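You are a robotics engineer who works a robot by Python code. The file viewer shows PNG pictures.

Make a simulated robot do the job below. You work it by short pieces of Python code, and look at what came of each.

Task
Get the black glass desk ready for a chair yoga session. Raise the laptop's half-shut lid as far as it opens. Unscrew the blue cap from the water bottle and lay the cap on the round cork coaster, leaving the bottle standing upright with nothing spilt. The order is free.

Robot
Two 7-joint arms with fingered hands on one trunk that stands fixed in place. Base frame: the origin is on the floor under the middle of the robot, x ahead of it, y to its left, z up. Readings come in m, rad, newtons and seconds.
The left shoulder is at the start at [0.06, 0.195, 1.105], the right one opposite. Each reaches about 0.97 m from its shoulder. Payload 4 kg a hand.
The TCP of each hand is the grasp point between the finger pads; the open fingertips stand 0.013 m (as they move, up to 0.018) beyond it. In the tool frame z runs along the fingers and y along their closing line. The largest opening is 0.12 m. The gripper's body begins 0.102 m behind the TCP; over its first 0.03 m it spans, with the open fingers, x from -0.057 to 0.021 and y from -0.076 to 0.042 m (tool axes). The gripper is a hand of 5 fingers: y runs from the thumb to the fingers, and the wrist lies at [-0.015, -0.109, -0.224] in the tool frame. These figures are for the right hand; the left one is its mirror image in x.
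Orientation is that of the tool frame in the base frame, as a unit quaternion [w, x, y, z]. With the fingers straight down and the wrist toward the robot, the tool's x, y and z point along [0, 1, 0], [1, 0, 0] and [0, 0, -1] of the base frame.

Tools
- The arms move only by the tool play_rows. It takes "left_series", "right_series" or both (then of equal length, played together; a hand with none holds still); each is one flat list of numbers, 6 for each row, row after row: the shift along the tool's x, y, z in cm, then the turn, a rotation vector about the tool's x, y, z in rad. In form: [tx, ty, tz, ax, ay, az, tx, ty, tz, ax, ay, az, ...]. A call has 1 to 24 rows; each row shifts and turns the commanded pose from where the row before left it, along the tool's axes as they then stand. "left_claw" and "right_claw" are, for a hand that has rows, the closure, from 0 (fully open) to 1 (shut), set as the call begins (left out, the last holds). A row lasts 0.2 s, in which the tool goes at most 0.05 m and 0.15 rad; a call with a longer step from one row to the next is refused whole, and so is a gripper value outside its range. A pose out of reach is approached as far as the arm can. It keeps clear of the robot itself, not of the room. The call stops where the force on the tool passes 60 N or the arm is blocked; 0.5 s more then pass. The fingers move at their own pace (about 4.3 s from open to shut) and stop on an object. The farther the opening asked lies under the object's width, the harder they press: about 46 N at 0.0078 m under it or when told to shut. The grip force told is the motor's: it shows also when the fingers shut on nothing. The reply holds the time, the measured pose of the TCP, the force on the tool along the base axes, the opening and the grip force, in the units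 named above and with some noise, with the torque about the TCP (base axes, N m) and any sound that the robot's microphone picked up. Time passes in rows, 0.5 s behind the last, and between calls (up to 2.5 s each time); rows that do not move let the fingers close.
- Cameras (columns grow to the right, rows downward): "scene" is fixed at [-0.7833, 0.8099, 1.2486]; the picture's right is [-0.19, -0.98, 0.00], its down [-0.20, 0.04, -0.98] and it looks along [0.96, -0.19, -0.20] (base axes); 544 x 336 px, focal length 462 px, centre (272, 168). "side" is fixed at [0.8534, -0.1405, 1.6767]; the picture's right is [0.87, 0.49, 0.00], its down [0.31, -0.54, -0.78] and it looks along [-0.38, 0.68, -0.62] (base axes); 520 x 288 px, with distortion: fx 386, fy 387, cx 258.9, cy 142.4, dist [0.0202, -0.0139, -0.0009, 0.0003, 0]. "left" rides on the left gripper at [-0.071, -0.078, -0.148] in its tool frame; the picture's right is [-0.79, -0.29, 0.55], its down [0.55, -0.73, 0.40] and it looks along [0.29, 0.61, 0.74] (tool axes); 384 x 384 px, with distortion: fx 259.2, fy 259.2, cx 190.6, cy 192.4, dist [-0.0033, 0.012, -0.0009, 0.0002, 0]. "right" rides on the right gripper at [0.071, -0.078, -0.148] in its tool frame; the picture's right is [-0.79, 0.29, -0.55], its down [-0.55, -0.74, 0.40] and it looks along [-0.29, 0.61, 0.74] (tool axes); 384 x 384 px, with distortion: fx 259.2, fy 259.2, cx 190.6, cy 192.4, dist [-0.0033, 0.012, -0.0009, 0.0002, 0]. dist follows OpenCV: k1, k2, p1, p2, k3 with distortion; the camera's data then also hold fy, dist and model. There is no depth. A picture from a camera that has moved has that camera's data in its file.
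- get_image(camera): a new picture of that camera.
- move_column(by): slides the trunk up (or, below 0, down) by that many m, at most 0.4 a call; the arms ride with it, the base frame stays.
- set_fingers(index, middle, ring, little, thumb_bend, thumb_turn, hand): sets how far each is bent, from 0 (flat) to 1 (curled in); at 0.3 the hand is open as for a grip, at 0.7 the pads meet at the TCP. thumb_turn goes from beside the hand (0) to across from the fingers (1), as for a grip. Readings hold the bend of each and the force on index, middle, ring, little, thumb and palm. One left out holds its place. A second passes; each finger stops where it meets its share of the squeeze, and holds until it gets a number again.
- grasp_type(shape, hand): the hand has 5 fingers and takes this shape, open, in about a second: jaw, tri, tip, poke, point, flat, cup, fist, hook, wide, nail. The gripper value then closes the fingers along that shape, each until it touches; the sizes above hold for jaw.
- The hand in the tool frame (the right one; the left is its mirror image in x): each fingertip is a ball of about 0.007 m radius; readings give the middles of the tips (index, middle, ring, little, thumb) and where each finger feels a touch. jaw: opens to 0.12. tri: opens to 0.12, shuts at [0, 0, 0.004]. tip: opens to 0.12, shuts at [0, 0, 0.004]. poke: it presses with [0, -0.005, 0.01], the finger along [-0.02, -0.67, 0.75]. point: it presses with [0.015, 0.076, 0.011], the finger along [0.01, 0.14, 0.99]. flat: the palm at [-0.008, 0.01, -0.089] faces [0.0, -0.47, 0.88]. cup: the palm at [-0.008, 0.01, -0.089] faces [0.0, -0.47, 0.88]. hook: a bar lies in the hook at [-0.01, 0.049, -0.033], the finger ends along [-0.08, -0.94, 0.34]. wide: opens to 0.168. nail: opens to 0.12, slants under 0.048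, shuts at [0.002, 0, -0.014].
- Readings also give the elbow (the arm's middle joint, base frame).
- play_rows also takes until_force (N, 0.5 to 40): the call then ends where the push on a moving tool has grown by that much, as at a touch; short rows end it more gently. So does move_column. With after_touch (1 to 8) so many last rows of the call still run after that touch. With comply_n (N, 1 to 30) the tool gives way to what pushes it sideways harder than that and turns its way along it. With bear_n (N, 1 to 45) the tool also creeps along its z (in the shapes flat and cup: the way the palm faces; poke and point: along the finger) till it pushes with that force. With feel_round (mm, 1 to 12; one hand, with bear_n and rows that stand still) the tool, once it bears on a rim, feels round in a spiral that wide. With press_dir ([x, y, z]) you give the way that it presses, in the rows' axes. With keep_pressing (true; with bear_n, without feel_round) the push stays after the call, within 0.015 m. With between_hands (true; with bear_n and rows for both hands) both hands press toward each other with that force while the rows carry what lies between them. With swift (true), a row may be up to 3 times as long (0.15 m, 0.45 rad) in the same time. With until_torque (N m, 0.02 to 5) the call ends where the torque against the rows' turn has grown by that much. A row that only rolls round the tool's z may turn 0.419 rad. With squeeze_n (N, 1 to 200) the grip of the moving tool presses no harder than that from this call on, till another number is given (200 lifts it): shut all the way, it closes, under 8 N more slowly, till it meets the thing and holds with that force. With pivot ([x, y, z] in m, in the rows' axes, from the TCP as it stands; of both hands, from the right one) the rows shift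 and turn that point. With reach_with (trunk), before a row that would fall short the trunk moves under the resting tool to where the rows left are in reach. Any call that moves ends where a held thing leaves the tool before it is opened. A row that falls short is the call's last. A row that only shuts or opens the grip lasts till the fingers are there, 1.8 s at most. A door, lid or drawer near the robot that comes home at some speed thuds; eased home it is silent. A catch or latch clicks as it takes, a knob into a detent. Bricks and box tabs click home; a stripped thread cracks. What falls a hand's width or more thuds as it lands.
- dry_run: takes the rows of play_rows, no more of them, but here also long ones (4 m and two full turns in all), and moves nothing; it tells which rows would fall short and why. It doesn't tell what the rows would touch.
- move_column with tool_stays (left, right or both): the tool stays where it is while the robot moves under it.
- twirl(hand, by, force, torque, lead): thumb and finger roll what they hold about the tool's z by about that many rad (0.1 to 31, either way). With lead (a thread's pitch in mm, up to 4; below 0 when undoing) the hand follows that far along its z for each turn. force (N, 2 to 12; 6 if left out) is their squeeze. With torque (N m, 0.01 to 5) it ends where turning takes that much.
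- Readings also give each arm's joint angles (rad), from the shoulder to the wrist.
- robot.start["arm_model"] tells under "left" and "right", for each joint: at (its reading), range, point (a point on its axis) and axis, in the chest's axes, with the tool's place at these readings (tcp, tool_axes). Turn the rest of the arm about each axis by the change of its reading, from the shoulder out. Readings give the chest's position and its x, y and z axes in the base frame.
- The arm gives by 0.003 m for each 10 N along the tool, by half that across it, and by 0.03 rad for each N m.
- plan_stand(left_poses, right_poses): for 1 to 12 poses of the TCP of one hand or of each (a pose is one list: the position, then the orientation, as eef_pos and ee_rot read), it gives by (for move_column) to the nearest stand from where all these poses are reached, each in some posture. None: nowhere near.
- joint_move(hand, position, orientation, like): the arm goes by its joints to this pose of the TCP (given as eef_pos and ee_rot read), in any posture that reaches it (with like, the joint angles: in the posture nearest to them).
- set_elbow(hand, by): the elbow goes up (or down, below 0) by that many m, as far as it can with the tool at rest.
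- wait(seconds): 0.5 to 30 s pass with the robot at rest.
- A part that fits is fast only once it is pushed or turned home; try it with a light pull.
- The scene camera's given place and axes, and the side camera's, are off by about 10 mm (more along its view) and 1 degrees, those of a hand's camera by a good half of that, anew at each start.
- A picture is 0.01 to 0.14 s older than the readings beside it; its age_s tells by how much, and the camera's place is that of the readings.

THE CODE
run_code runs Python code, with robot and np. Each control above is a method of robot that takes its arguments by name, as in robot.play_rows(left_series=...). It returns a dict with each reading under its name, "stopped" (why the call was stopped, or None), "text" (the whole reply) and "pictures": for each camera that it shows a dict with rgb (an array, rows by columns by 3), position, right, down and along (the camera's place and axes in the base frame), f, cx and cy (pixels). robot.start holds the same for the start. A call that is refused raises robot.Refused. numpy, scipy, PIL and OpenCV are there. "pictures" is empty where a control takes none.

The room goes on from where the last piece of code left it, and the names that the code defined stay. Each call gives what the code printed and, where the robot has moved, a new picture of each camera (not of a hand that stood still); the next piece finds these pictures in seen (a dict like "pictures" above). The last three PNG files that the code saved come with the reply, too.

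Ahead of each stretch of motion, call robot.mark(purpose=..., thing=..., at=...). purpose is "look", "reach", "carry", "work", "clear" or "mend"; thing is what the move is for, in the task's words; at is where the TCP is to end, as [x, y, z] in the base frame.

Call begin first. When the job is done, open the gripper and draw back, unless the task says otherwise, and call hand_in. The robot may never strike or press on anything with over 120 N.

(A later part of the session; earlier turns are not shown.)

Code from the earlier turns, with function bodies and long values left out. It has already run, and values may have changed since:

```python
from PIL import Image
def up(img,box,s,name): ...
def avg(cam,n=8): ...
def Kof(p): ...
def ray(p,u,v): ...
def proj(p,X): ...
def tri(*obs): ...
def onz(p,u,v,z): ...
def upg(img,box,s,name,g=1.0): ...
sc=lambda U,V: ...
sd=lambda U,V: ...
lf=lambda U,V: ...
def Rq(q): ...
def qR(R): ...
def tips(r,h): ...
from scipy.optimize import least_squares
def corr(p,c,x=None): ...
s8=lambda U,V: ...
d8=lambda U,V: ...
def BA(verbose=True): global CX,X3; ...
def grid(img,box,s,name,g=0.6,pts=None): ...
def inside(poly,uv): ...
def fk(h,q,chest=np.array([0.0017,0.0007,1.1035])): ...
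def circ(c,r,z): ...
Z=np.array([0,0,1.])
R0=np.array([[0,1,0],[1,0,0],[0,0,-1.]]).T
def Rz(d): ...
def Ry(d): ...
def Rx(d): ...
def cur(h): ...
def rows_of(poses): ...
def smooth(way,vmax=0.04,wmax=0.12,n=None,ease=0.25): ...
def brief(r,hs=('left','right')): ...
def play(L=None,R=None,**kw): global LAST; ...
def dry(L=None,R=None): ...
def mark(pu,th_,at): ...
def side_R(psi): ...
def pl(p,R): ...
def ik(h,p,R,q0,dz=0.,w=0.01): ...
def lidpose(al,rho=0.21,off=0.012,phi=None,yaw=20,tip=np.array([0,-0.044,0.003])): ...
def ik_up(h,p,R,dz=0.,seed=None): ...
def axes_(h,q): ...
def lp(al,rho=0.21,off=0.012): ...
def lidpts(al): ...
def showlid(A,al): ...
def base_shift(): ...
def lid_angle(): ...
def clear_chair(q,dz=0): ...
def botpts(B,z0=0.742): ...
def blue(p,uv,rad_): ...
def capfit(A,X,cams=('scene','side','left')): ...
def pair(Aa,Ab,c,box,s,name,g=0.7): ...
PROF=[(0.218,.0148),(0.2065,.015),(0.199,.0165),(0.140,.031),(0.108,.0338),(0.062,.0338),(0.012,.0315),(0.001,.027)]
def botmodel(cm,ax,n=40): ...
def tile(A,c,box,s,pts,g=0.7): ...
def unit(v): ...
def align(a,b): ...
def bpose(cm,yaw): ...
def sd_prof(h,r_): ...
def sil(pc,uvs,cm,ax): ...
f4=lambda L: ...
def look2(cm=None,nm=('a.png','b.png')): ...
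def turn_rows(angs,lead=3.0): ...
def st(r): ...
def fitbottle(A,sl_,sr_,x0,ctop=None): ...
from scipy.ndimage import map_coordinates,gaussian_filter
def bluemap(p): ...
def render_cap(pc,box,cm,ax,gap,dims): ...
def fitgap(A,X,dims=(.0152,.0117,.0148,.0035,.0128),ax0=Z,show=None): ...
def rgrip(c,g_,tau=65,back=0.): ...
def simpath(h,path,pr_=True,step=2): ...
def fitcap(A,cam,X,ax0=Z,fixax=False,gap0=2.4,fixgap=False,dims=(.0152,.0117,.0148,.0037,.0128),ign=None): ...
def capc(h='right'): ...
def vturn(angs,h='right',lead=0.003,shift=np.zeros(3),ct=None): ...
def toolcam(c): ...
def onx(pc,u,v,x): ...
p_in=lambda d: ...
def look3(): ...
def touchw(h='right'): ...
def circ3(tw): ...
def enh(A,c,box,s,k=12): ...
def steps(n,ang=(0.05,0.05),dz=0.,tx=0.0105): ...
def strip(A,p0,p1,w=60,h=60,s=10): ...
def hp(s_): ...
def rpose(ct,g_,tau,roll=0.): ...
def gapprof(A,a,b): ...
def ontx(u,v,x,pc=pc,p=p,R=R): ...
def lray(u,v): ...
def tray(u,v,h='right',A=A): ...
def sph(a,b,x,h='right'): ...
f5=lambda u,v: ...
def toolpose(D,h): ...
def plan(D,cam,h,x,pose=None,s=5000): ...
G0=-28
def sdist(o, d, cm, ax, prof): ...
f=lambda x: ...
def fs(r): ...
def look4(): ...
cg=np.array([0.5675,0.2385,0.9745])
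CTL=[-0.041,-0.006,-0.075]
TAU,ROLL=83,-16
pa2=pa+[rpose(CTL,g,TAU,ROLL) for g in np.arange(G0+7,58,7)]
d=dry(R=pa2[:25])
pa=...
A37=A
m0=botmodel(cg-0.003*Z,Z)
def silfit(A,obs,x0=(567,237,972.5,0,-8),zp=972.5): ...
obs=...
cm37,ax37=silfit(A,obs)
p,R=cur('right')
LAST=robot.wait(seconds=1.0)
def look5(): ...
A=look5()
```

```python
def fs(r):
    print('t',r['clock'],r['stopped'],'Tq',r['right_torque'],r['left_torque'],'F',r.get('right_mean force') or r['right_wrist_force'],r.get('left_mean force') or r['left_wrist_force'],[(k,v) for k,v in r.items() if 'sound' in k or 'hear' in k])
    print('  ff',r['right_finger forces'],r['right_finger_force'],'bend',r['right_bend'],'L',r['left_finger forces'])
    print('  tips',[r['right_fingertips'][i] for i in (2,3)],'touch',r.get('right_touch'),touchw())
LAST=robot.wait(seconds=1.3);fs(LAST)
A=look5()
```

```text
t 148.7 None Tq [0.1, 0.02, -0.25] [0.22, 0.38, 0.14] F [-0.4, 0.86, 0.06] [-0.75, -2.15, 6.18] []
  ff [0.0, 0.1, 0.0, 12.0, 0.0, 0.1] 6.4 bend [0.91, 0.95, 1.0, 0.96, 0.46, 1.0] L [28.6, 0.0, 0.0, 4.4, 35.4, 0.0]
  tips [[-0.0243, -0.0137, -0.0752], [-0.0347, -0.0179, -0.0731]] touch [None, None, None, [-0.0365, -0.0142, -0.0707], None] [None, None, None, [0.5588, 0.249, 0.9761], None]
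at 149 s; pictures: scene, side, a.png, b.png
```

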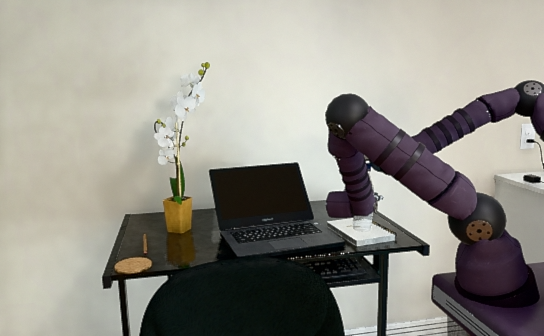

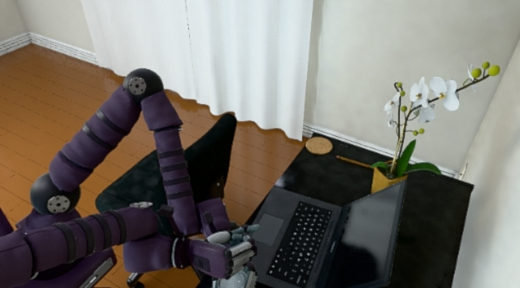

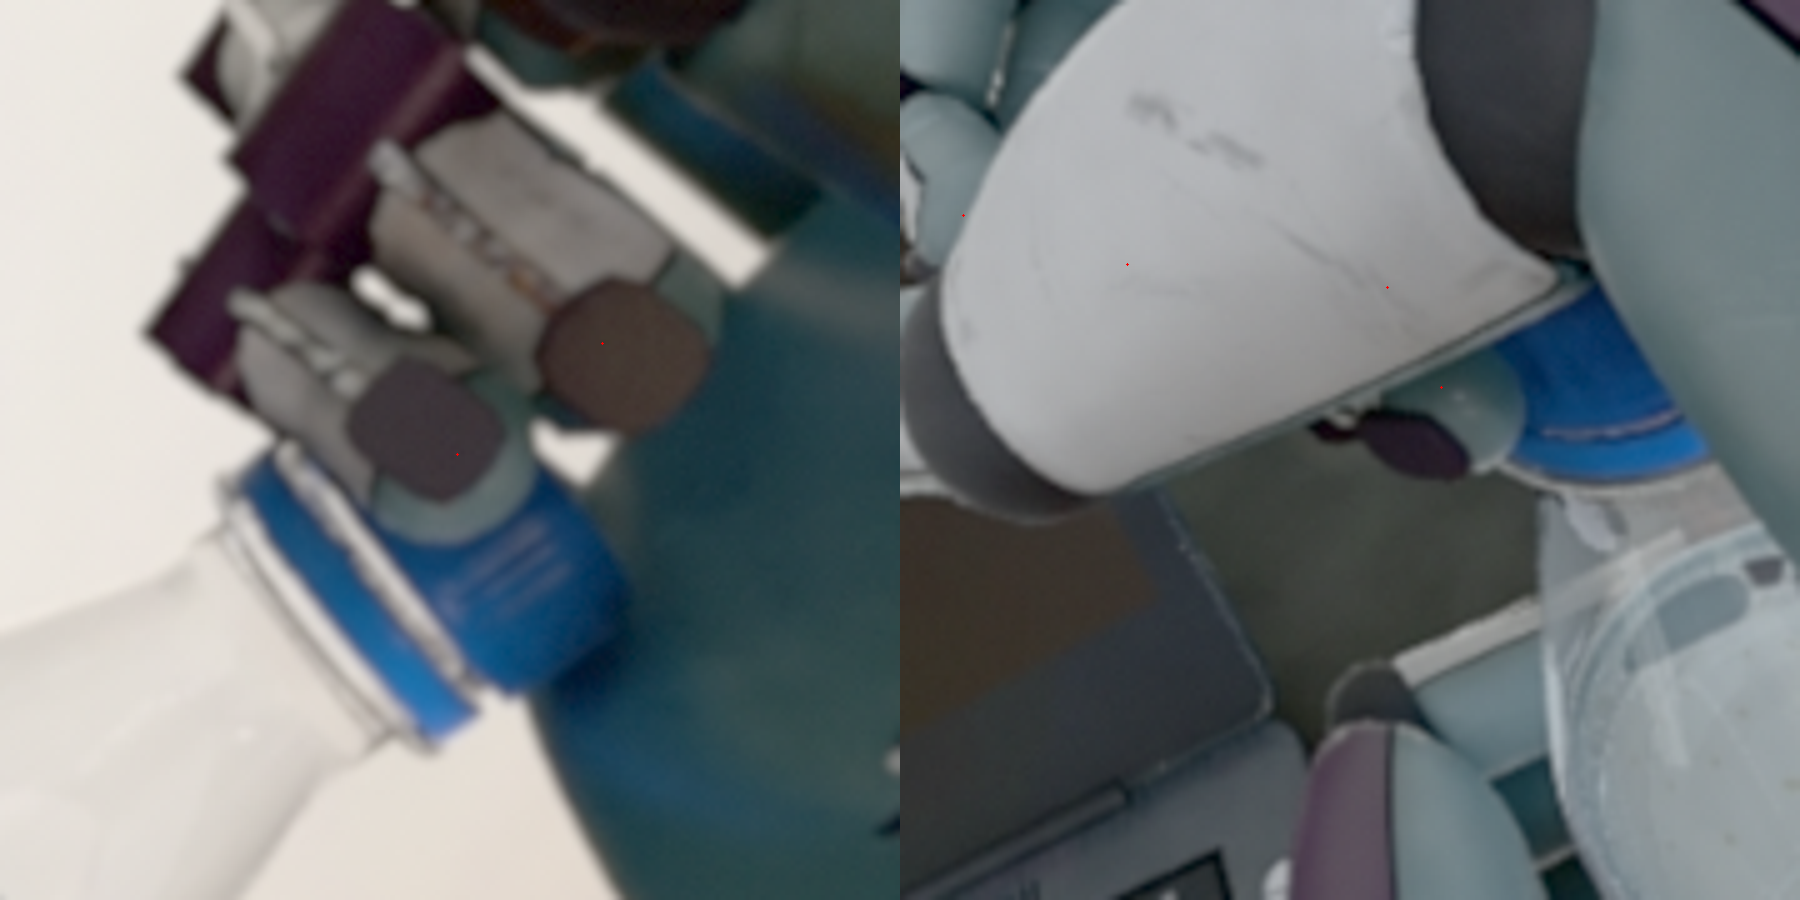

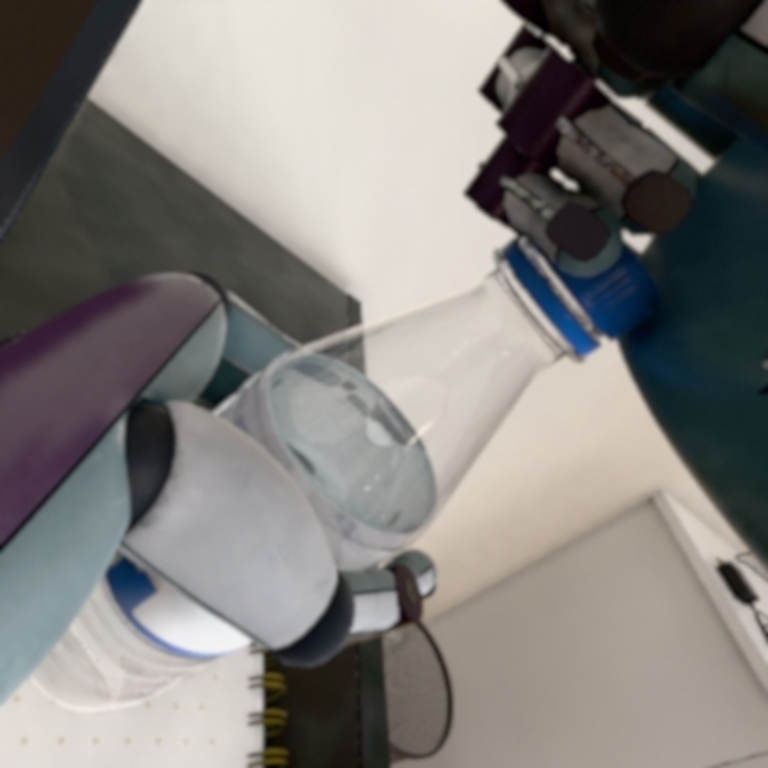

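```python
LAST=robot.set_fingers(little=1.0,hand='right');fs(LAST)
print(LAST['text'])
A=look5()
```

```text
t 150.2 None Tq [0.12, -0.11, -0.11] [0.36, -0.1, 0.18] F [-0.61, 3.99, 0.26] [0.22, -6.34, 6.66] []
  ff [0.1, 0.0, 0.0, 42.2, 0.0, 2.6] 23.0 bend [0.91, 0.95, 1.0, 0.98, 0.47, 1.0] L [30.8, 0.1, 0.0, 2.5, 34.6, 0.1]
  tips [[-0.0243, -0.0137, -0.0752], [-0.0358, -0.0161, -0.0751]] touch [None, None, None, [-0.0364, -0.0121, -0.074], None] [None, None, None, [0.56, 0.2462, 0.9762], None]
clock: 150.2
left_eef_pos: [0.5861, 0.1922, 0.8714]
left_ee_rot: [0.508, 0.456, 0.623, -0.382]
left_wrist_force: [2.4, -6.6, 8.5]
left_mean force: [0.22, -6.34, 6.66]
left_torque: [0.36, -0.1, 0.18]
left_grip_width: 0.0108
left_finger_force: 29.8
left_shape: jaw
left_bend: [0.72, 0.74, 0.71, 0.64, 0.63, 1.0]
left_finger forces: [30.8, 0.1, 0.0, 2.5, 34.6, 0.1]
left_fingertips: [[-0.003, -0.0009, 0.0018], [0.0103, -0.0076, -0.0015], [0.0254, 0.0026, -0.002], [0.0416, 0.0213, -0.0166], [0.0021, -0.0229, 0.0034]]
left_touch: [[-0.0049, 0.027, -0.0497], -, -, [0.043, 0.0225, -0.0246], [0.0011, -0.0327, -0.0475]]
left_joint angles: [1.047, 0.508, 0.726, 2.337, -1.126, -0.726, 1.375]
left_elbow: [0.1798, 0.4414, 1.1746]
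right_eef_pos: [0.5983, 0.3141, 1.0056]
right_ee_rot: [-0.259, 0.582, 0.469, 0.612]
right_wrist_force: [1.6, 3.8, 0.4]
right_mean force: [-0.61, 3.99, 0.26]
right_torque: [0.12, -0.11, -0.11]
right_grip_width: 0.0396
right_finger_force: 23.0
right_shape: fingers
right_bend: [0.91, 0.95, 1.0, 0.98, 0.47, 1.0]
right_finger forces: [0.1, 0.0, 0.0, 42.2, 0.0, 2.6]
right_fingertips: [[0.0047, -0.0158, -0.0504], [-0.0093, -0.0154, -0.0582], [-0.0243, -0.0137, -0.0752], [-0.0358, -0.0161, -0.0751], [0.005, -0.0145, 0.0049]]
right_touch: [-, -, -, [-0.0364, -0.0121, -0.074], -]
right_joint angles: [-0.45, 0.883, 0.578, 1.752, 0.433, -1.107, 0.321]
right_elbow: [0.316, -0.1273, 1.1906]
trunk travel left (down, up): [-0.374, 0.216]
chest position: [0.0008, 0.0006, 0.9514]
chest axes: [[1.0, -0.0001, -0.0015], [0.0001, 1.0, -0.0011], [0.0015, 0.0011, 1.0]]
at 150 s; pictures: scene, side, a.png, b.png
```

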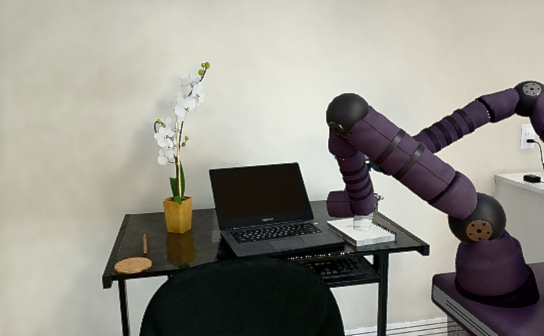

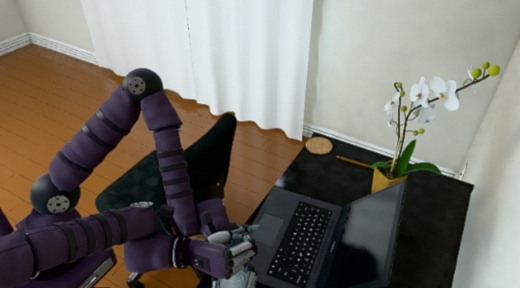

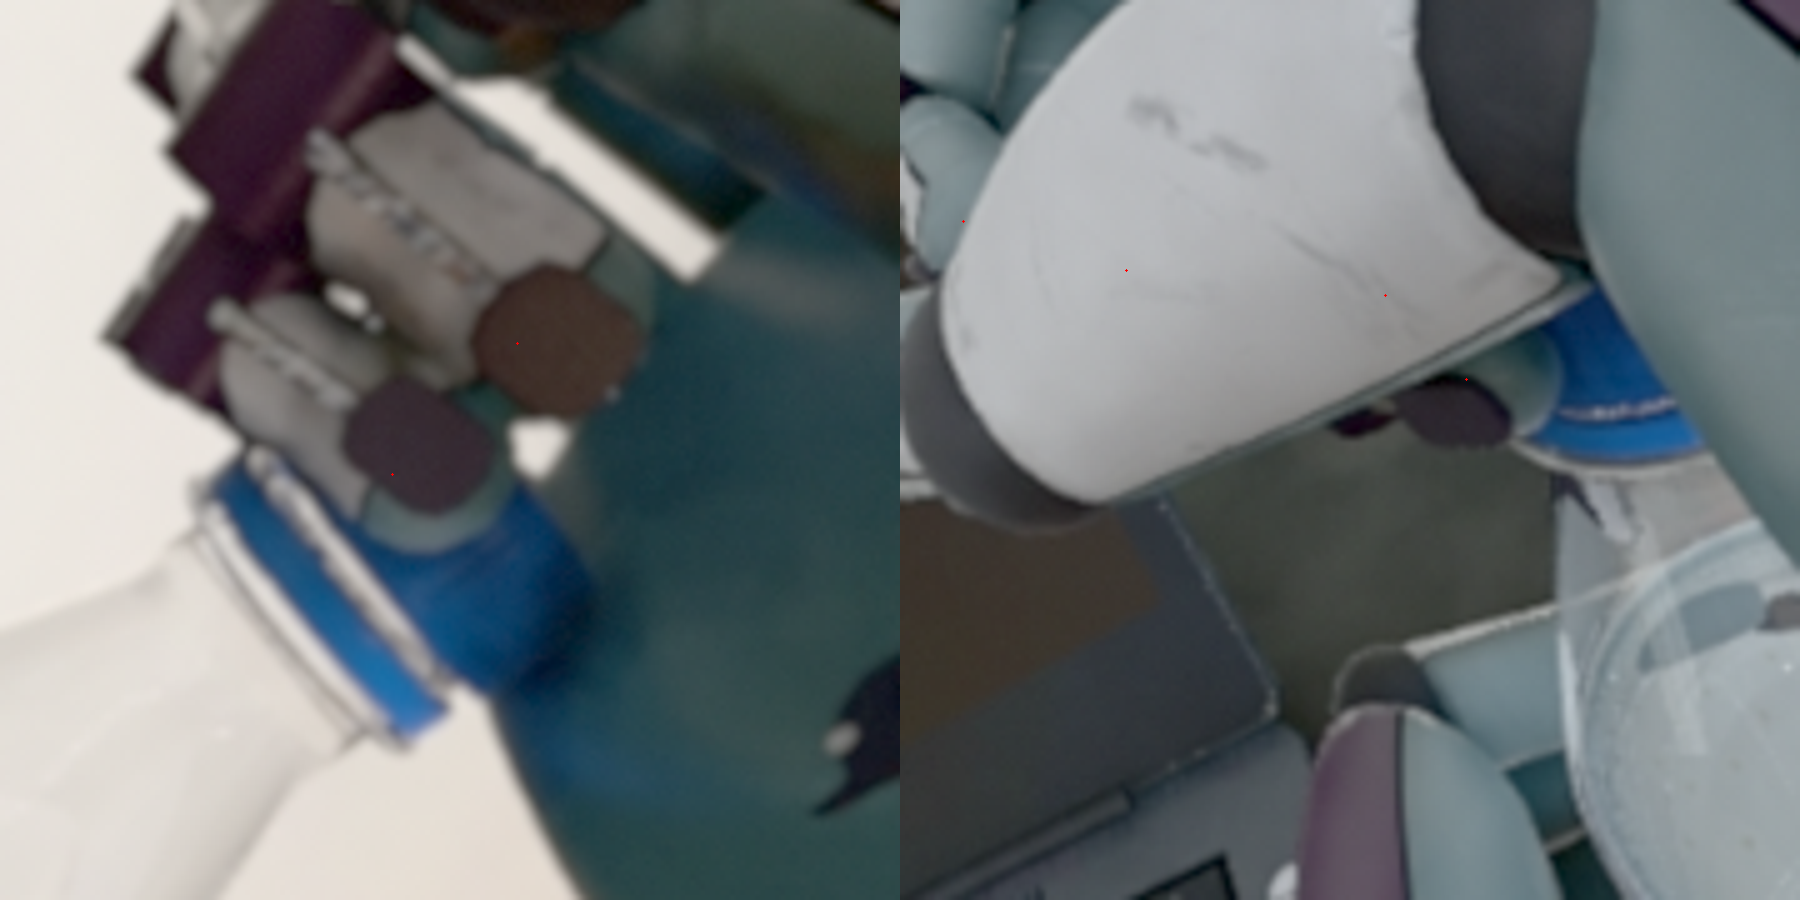

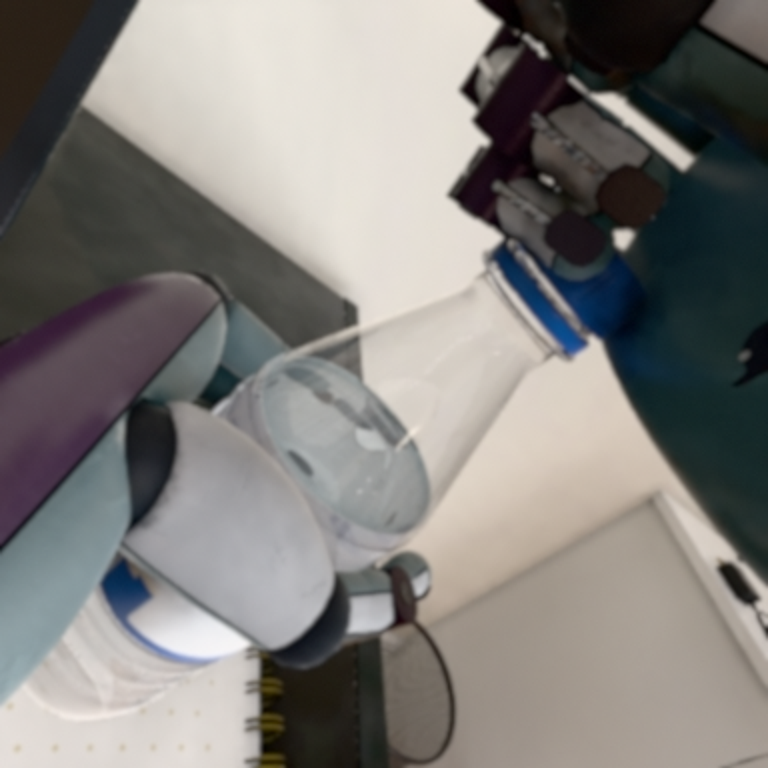

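```python
CTL=np.array([-0.041,0.0,-0.079])
def tq(r):
    p,R=cur('right');F=np.array(r.get('right_mean force') or r['right_wrist_force']);return (np.array(r['right_torque'])-np.cross(R@CTL,F)).round(2)
def gam():
    p,R=cur('right');M=R@(Rx(TAU)@R0@Rz(ROLL)).T;return round(float(np.degrees(np.arctan2(M[1,0],M[0,0]))),1)
def tstep(angs,dz=0.,k=0.0004,**kw):
    F=np.array(LAST.get('right_mean force') or LAST['right_wrist_force']);sh=np.clip(F*k,-.002,.002)*[1,1,0]+Z*dz
    r=play(R=vturn(angs,ct=CTL,lead=0,shift=sh),**kw);fs(r);print('  gam',gam(),'Tcap',tq(r));return r
mark('work','blue cap',cur('right')[0])
tstep([0.04,0.04,0.03])
A=look5()
```

```text
t 151.4 None Tq [0.12, -0.17, -0.33] [0.17, 0.24, 0.3] F [-0.4, 2.3, 0.7] [0.5, -6.7, 6.9] []
  ff [0.0, 0.1, 0.0, 44.7, 0.1, 4.8] 24.7 bend [0.91, 0.95, 1.0, 0.98, 0.49, 1.0] L [28.8, 0.0, 0.0, 4.2, 34.1, 0.0]
  tips [[-0.0243, -0.0137, -0.0752], [-0.034, -0.015, -0.075]] touch [None, None, None, [-0.0351, -0.0126, -0.0754], None] [None, None, None, [0.5563, 0.2442, 0.9768], None]
  gam -22.2 Tcap [ 0.11 -0.2  -0.25]
at 151 s; pictures: scene, right, side, a.png, b.png
```

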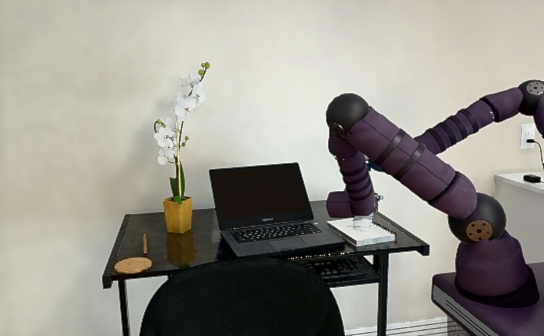

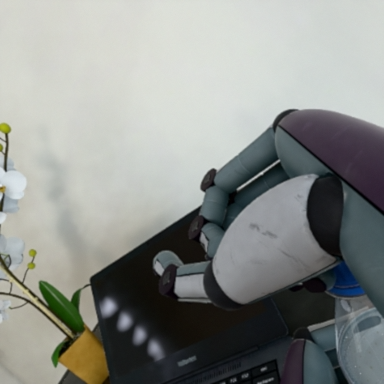

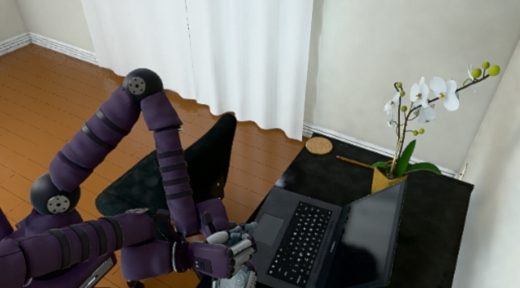

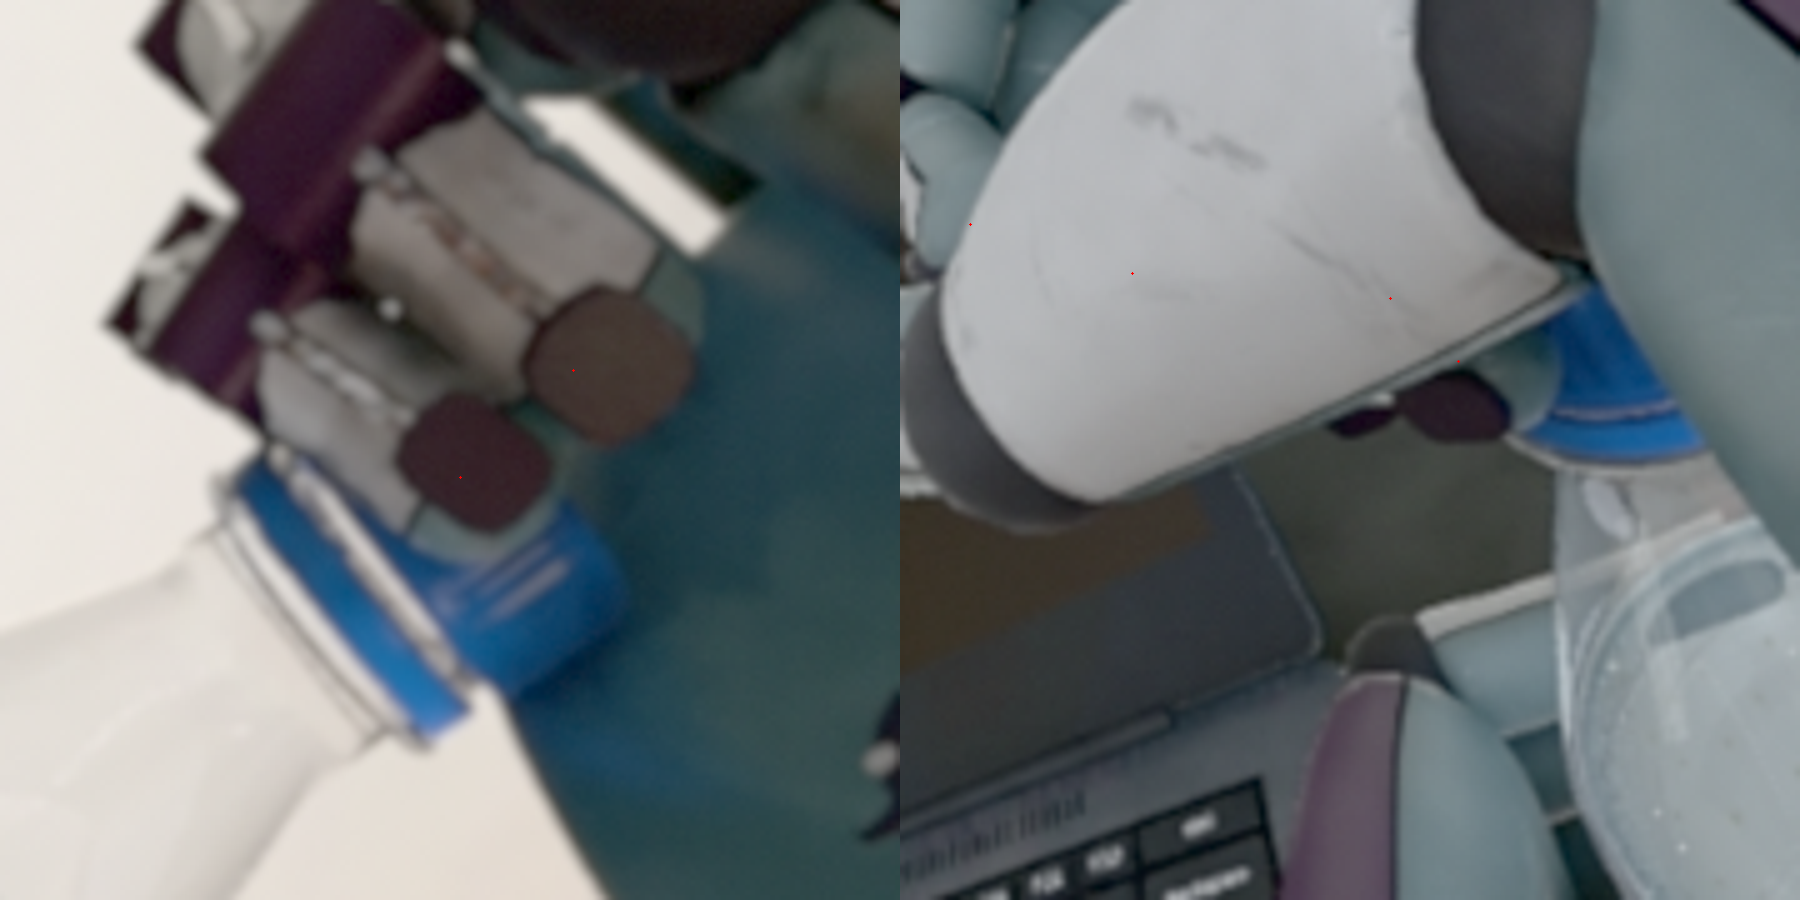

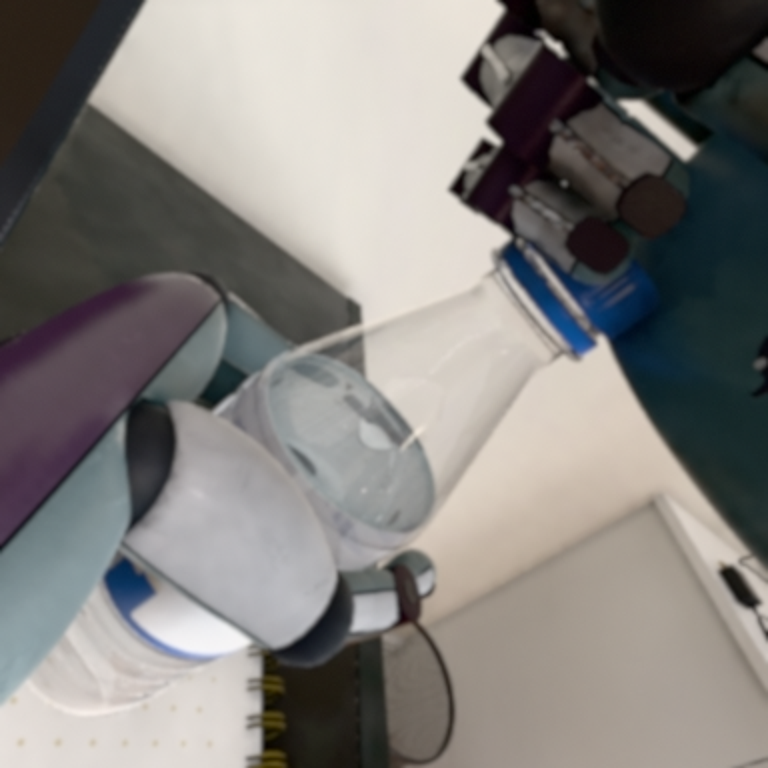

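```python
A38=A
tstep([0.05,0.05,0.04])
A=look5()
```

```text
t 152.7 None Tq [0.01, -0.06, -0.5] [0.0, 0.5, 0.47] F [-1.2, 2.5, 0.7] [-0.5, -5.9, 3.2] []
  ff [0.0, 0.0, 0.0, 37.6, 0.0, 8.5] 22.8 bend [0.91, 0.95, 1.0, 0.98, 0.47, 1.0] L [30.5, 0.0, 0.0, 5.4, 39.1, 0.1]
  tips [[-0.0243, -0.0137, -0.0752], [-0.0356, -0.016, -0.0762]] touch [None, None, None, [-0.0359, -0.0136, -0.0778], None] [None, None, None, [0.5527, 0.2406, 0.9765], None]
  gam -14.8 Tcap [-0.01 -0.1  -0.37]
at 153 s; pictures: scene, right, side, a.png, b.png
```

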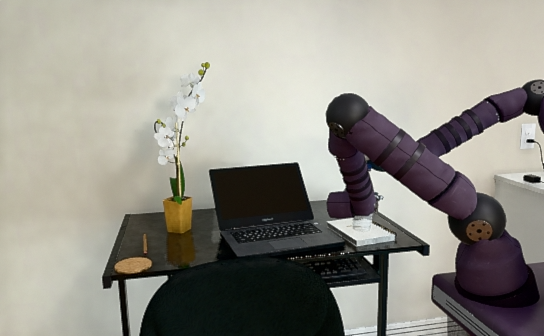

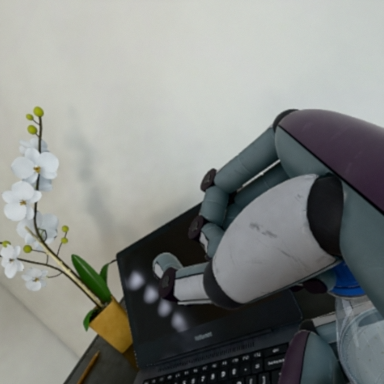

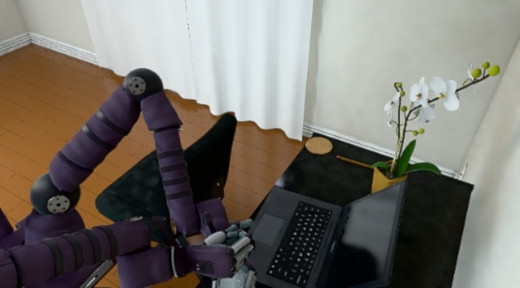

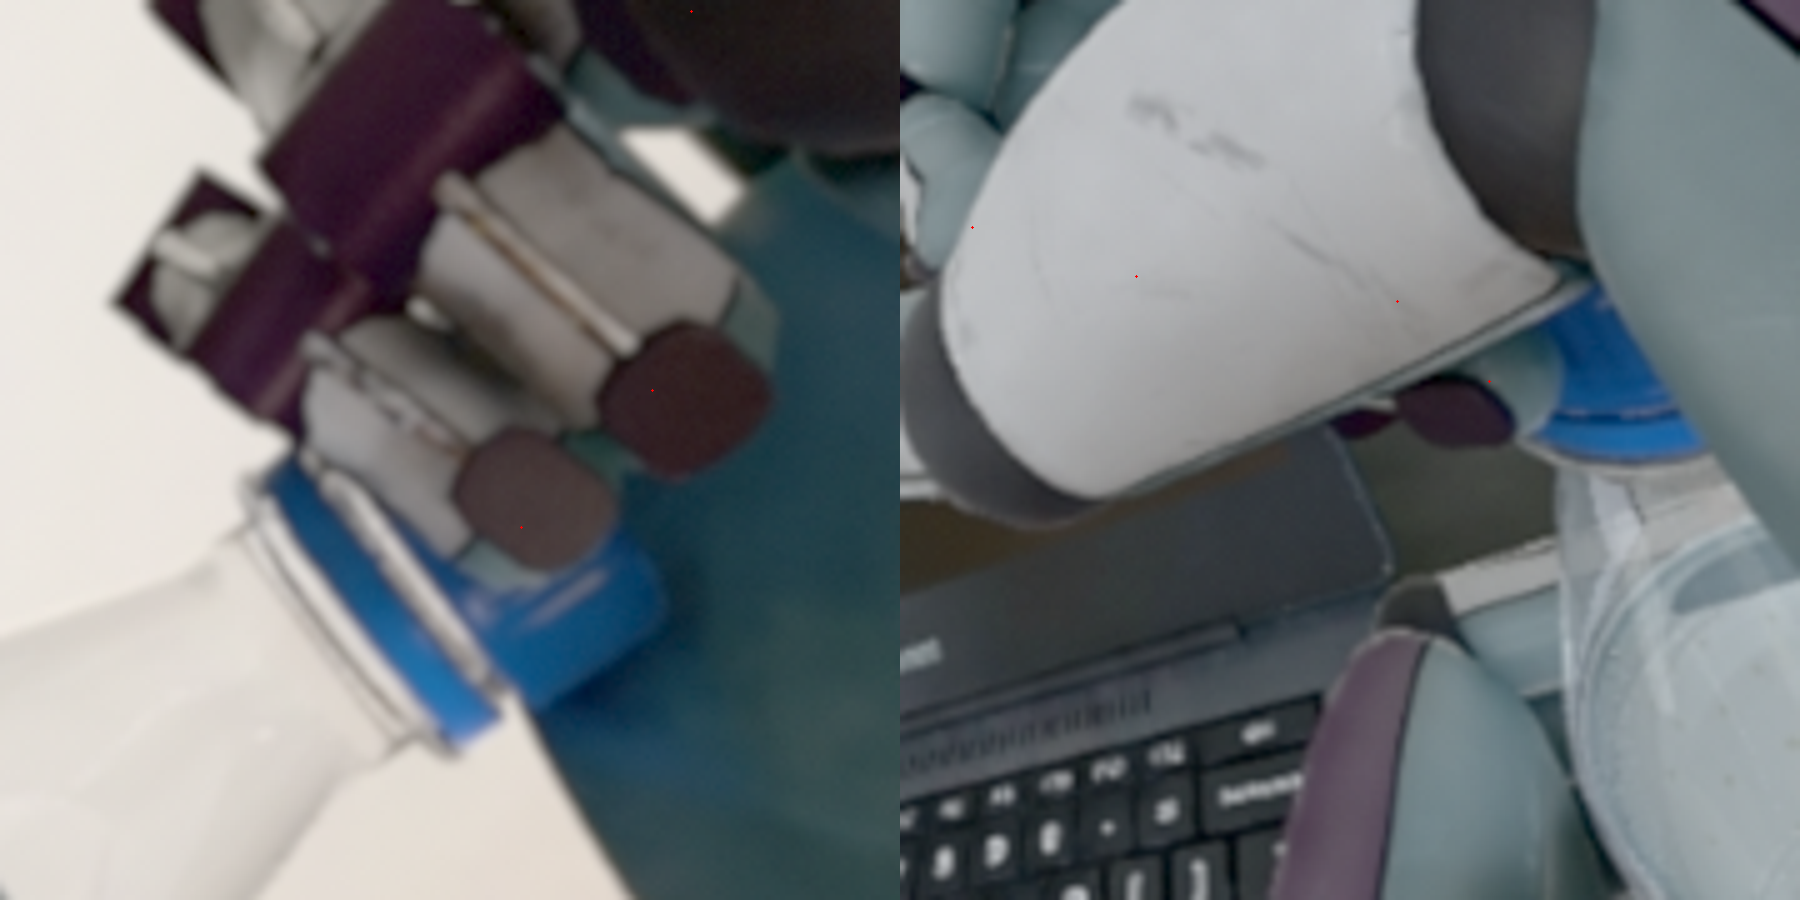

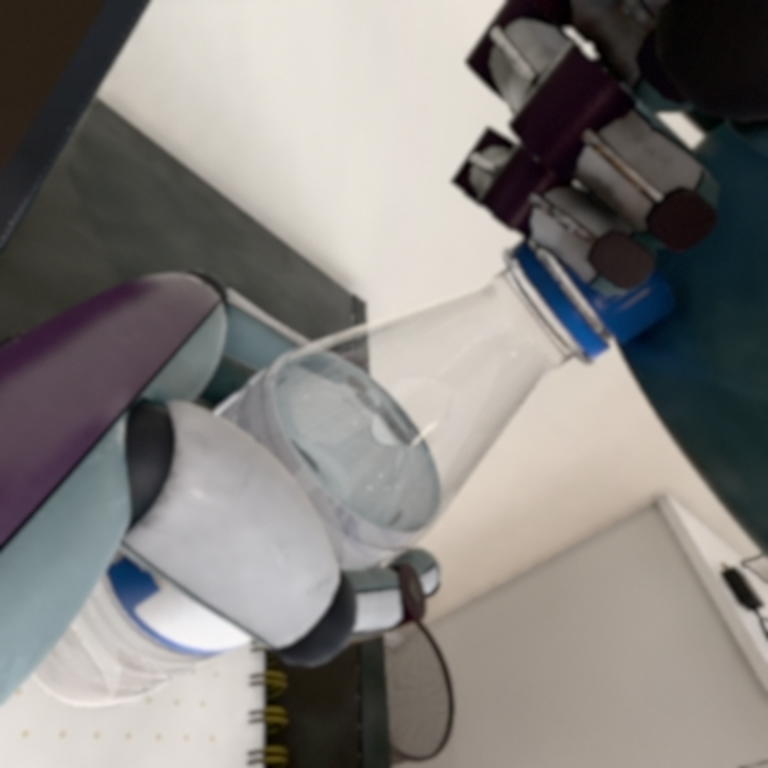

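```python
A39=A
pW=np.array([0.594,0.300,0.9493]);RW=Rq([-0.303,0.691,0.418,0.507])
def toW(o,d): return RW.T@(o-pW),RW.T@d
def tri2(rs):
    M=sum(np.eye(3)-np.outer(d,d) for o,d in rs);b=sum((np.eye(3)-np.outer(d,d))@o for o,d in rs);X=np.linalg.solve(M,b)
    return X.round(4),[round(float(np.linalg.norm(np.cross(X-o,d))),4) for o,d in rs]
def three(s_,l_,r_):
    rs=[]
    if s_: rs.append(toW(*ray(corr(A37['side'],'side'),180+s_[0]/10,218+s_[1]/10)))
    if l_: rs.append(toW(*ray(corr(A37['left'],'left'),l_[0]/2,l_[1]/2)))
    if r_: rs.append(tray(128+(r_[0]-768)/3,100+r_[1]/3,'right',A))
    return tri2(rs)
print('0.78 MCP',three((495,300),(508,218),(1030,515)),'IP',three((660,282),None,(903,460)))
print('0.90 MCP',three((500,310),(508,208),(1028,515)),'IP',three((665,302),None,(922,410)),'DIP',three((570,340),None,(1018,378)),'PIP',three((680,410),None,(1000,257)))
print('0.97 MCP',three((515,325),(595,118),(985,350)),'IP',three((708,325),None,(915,310)))
print('base',three((290,365),None,(1370,350)))
print('meta mid .9',three((400,325),None,(1170,385)),'meta mid .97',three((400,338),None,(1150,315)))
```

```text
0.78 MCP (array([ 0.0059, -0.0288, -0.054 ]), [0.0004, 0.0002, 0.0004]) IP (array([ 0.0138, -0.0157, -0.021 ]), [0.0001, 0.0001])
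0.90 MCP (array([ 0.0058, -0.0276, -0.0532]), [0.0009, 0.0011, 0.0007]) IP (array([ 0.0163, -0.0077, -0.0256]), [0.0007, 0.0007]) DIP (array([ 0.0131, -0.0073, -0.05  ]), [0.0012, 0.0012]) PIP (array([ 0.0186,  0.0213, -0.0405]), [0.0006, 0.0006])
0.97 MCP (array([ 0.0228, -0.0114, -0.0596]), [0.0044, 0.0033, 0.0011]) IP (array([ 0.026 ,  0.0087, -0.0276]), [0.0009, 0.0009])
base (array([ 0.0106, -0.0236, -0.1091]), [0.0009, 0.0009])
meta mid .9 (array([ 0.0144, -0.0218, -0.0854]), [0.0021, 0.0021]) meta mid .97 (array([ 0.0194, -0.0158, -0.0884]), [0.0004, 0.0004])
at 153 s; pictures: none, as the robot has not moved
```

```python
A39={c:avg(c,10) for c in ('left','right')}
def hp_(D,c,box,s=14):
    a=D[c]['rgb'][box[1]:box[3],box[0]:box[2]];g_=np.log(a.mean(2)+8);h_=g_-gaussian_filter(g_,2.0)
    return np.array(Image.fromarray(np.clip(128+h_*1800,0,255).astype(np.uint8)).resize(((box[2]-box[0])*s,(box[3]-box[1])*s),Image.BICUBIC))
Image.fromarray(np.hstack([hp_(D,'right',(320,255,370,305)) for D in (A38,A39)])).save('a.png')
Image.fromarray(np.hstack([hp_(A37,'right',(295,255,375,315),10),hp_(A37,'left',(255,90,335,150),10)])).save('b.png')
```

```text
at 153 s; pictures: a.png, b.png
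```

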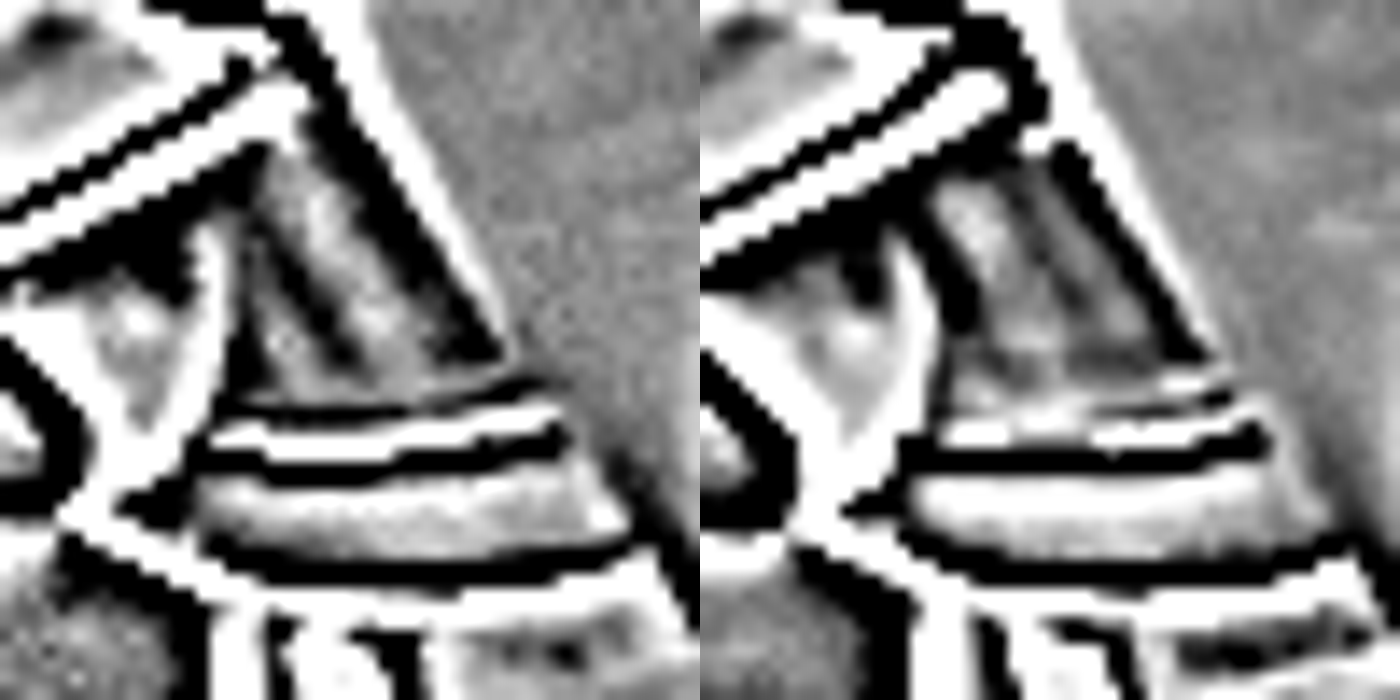

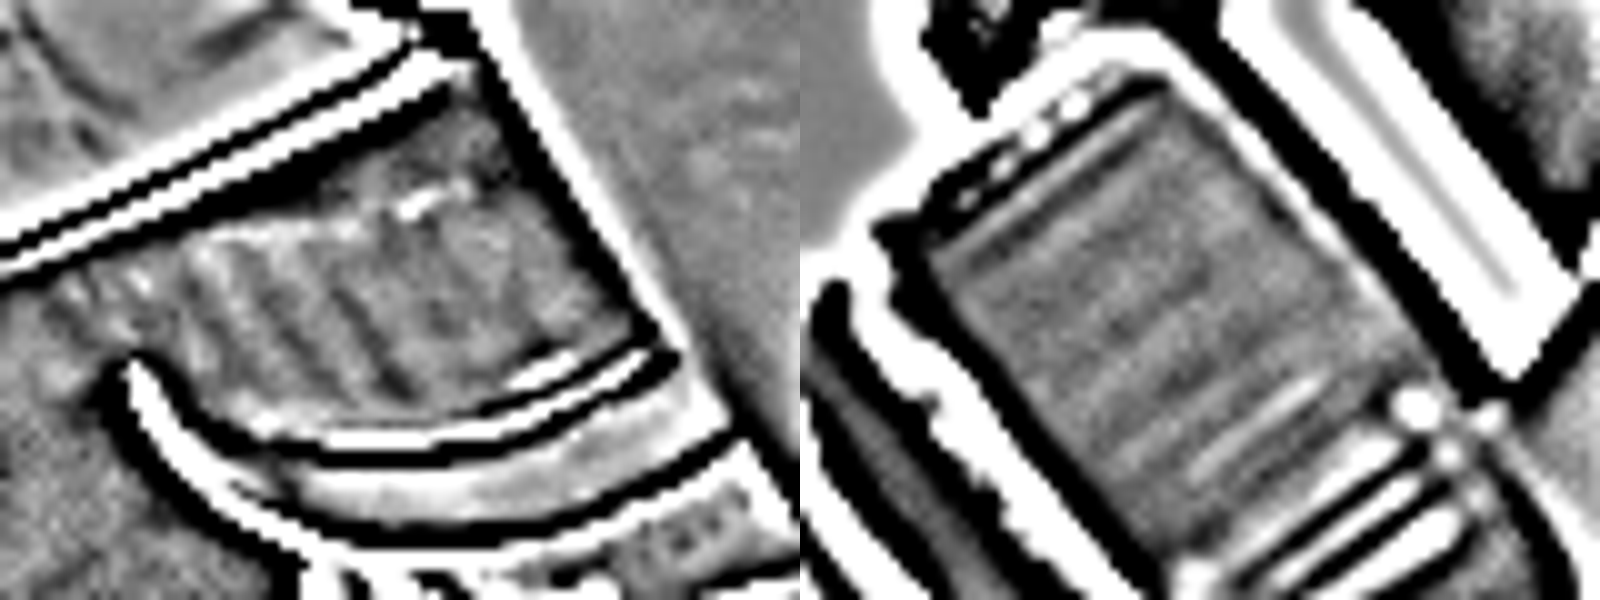

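```python
LAST=robot.set_fingers(little=1.0,hand='right');fs(LAST);print(tq(LAST))
tstep([0.03,0.04,0.03],dz=-0.0035)
A=look5()
```

```text
t 154.1 None Tq [0.09, 0.13, -0.31] [0.13, 0.12, 0.33] F [-0.84, 2.66, 1.03] [0.23, -5.2, 5.51] []
  ff [0.1, 0.0, 0.1, 39.9, 0.0, 8.2] 23.8 bend [0.91, 0.95, 1.0, 0.98, 0.48, 1.0] L [29.4, 0.0, 0.0, 3.4, 35.6, 0.1]
  tips [[-0.0243, -0.0137, -0.0752], [-0.0383, -0.0168, -0.0775]] touch [None, None, None, [-0.0381, -0.0139, -0.0771], None] [None, None, None, [0.5548, 0.2408, 0.9759], None]
[ 0.1   0.09 -0.21]
t 155.4 None Tq [-0.18, 0.0, -0.34] [0.1, 0.2, 0.39] F [-0.4, 2.5, 3.6] [-0.2, -4.5, 6.5] []
  ff [0.1, 0.0, 0.0, 40.4, 0.0, 8.4] 24.0 bend [0.91, 0.95, 1.0, 0.98, 0.48, 1.0] L [29.4, 0.0, 0.0, 3.7, 35.7, 0.0]
  tips [[-0.0243, -0.0137, -0.0752], [-0.0359, -0.0157, -0.0767]] touch [None, None, None, [-0.037, -0.0123, -0.0759], None] [None, None, None, [0.5548, 0.2426, 0.9773], None]
  gam -8.5 Tcap [ 0.05 -0.02 -0.3 ]
at 155 s; pictures: scene, right, side, a.png, b.png
```

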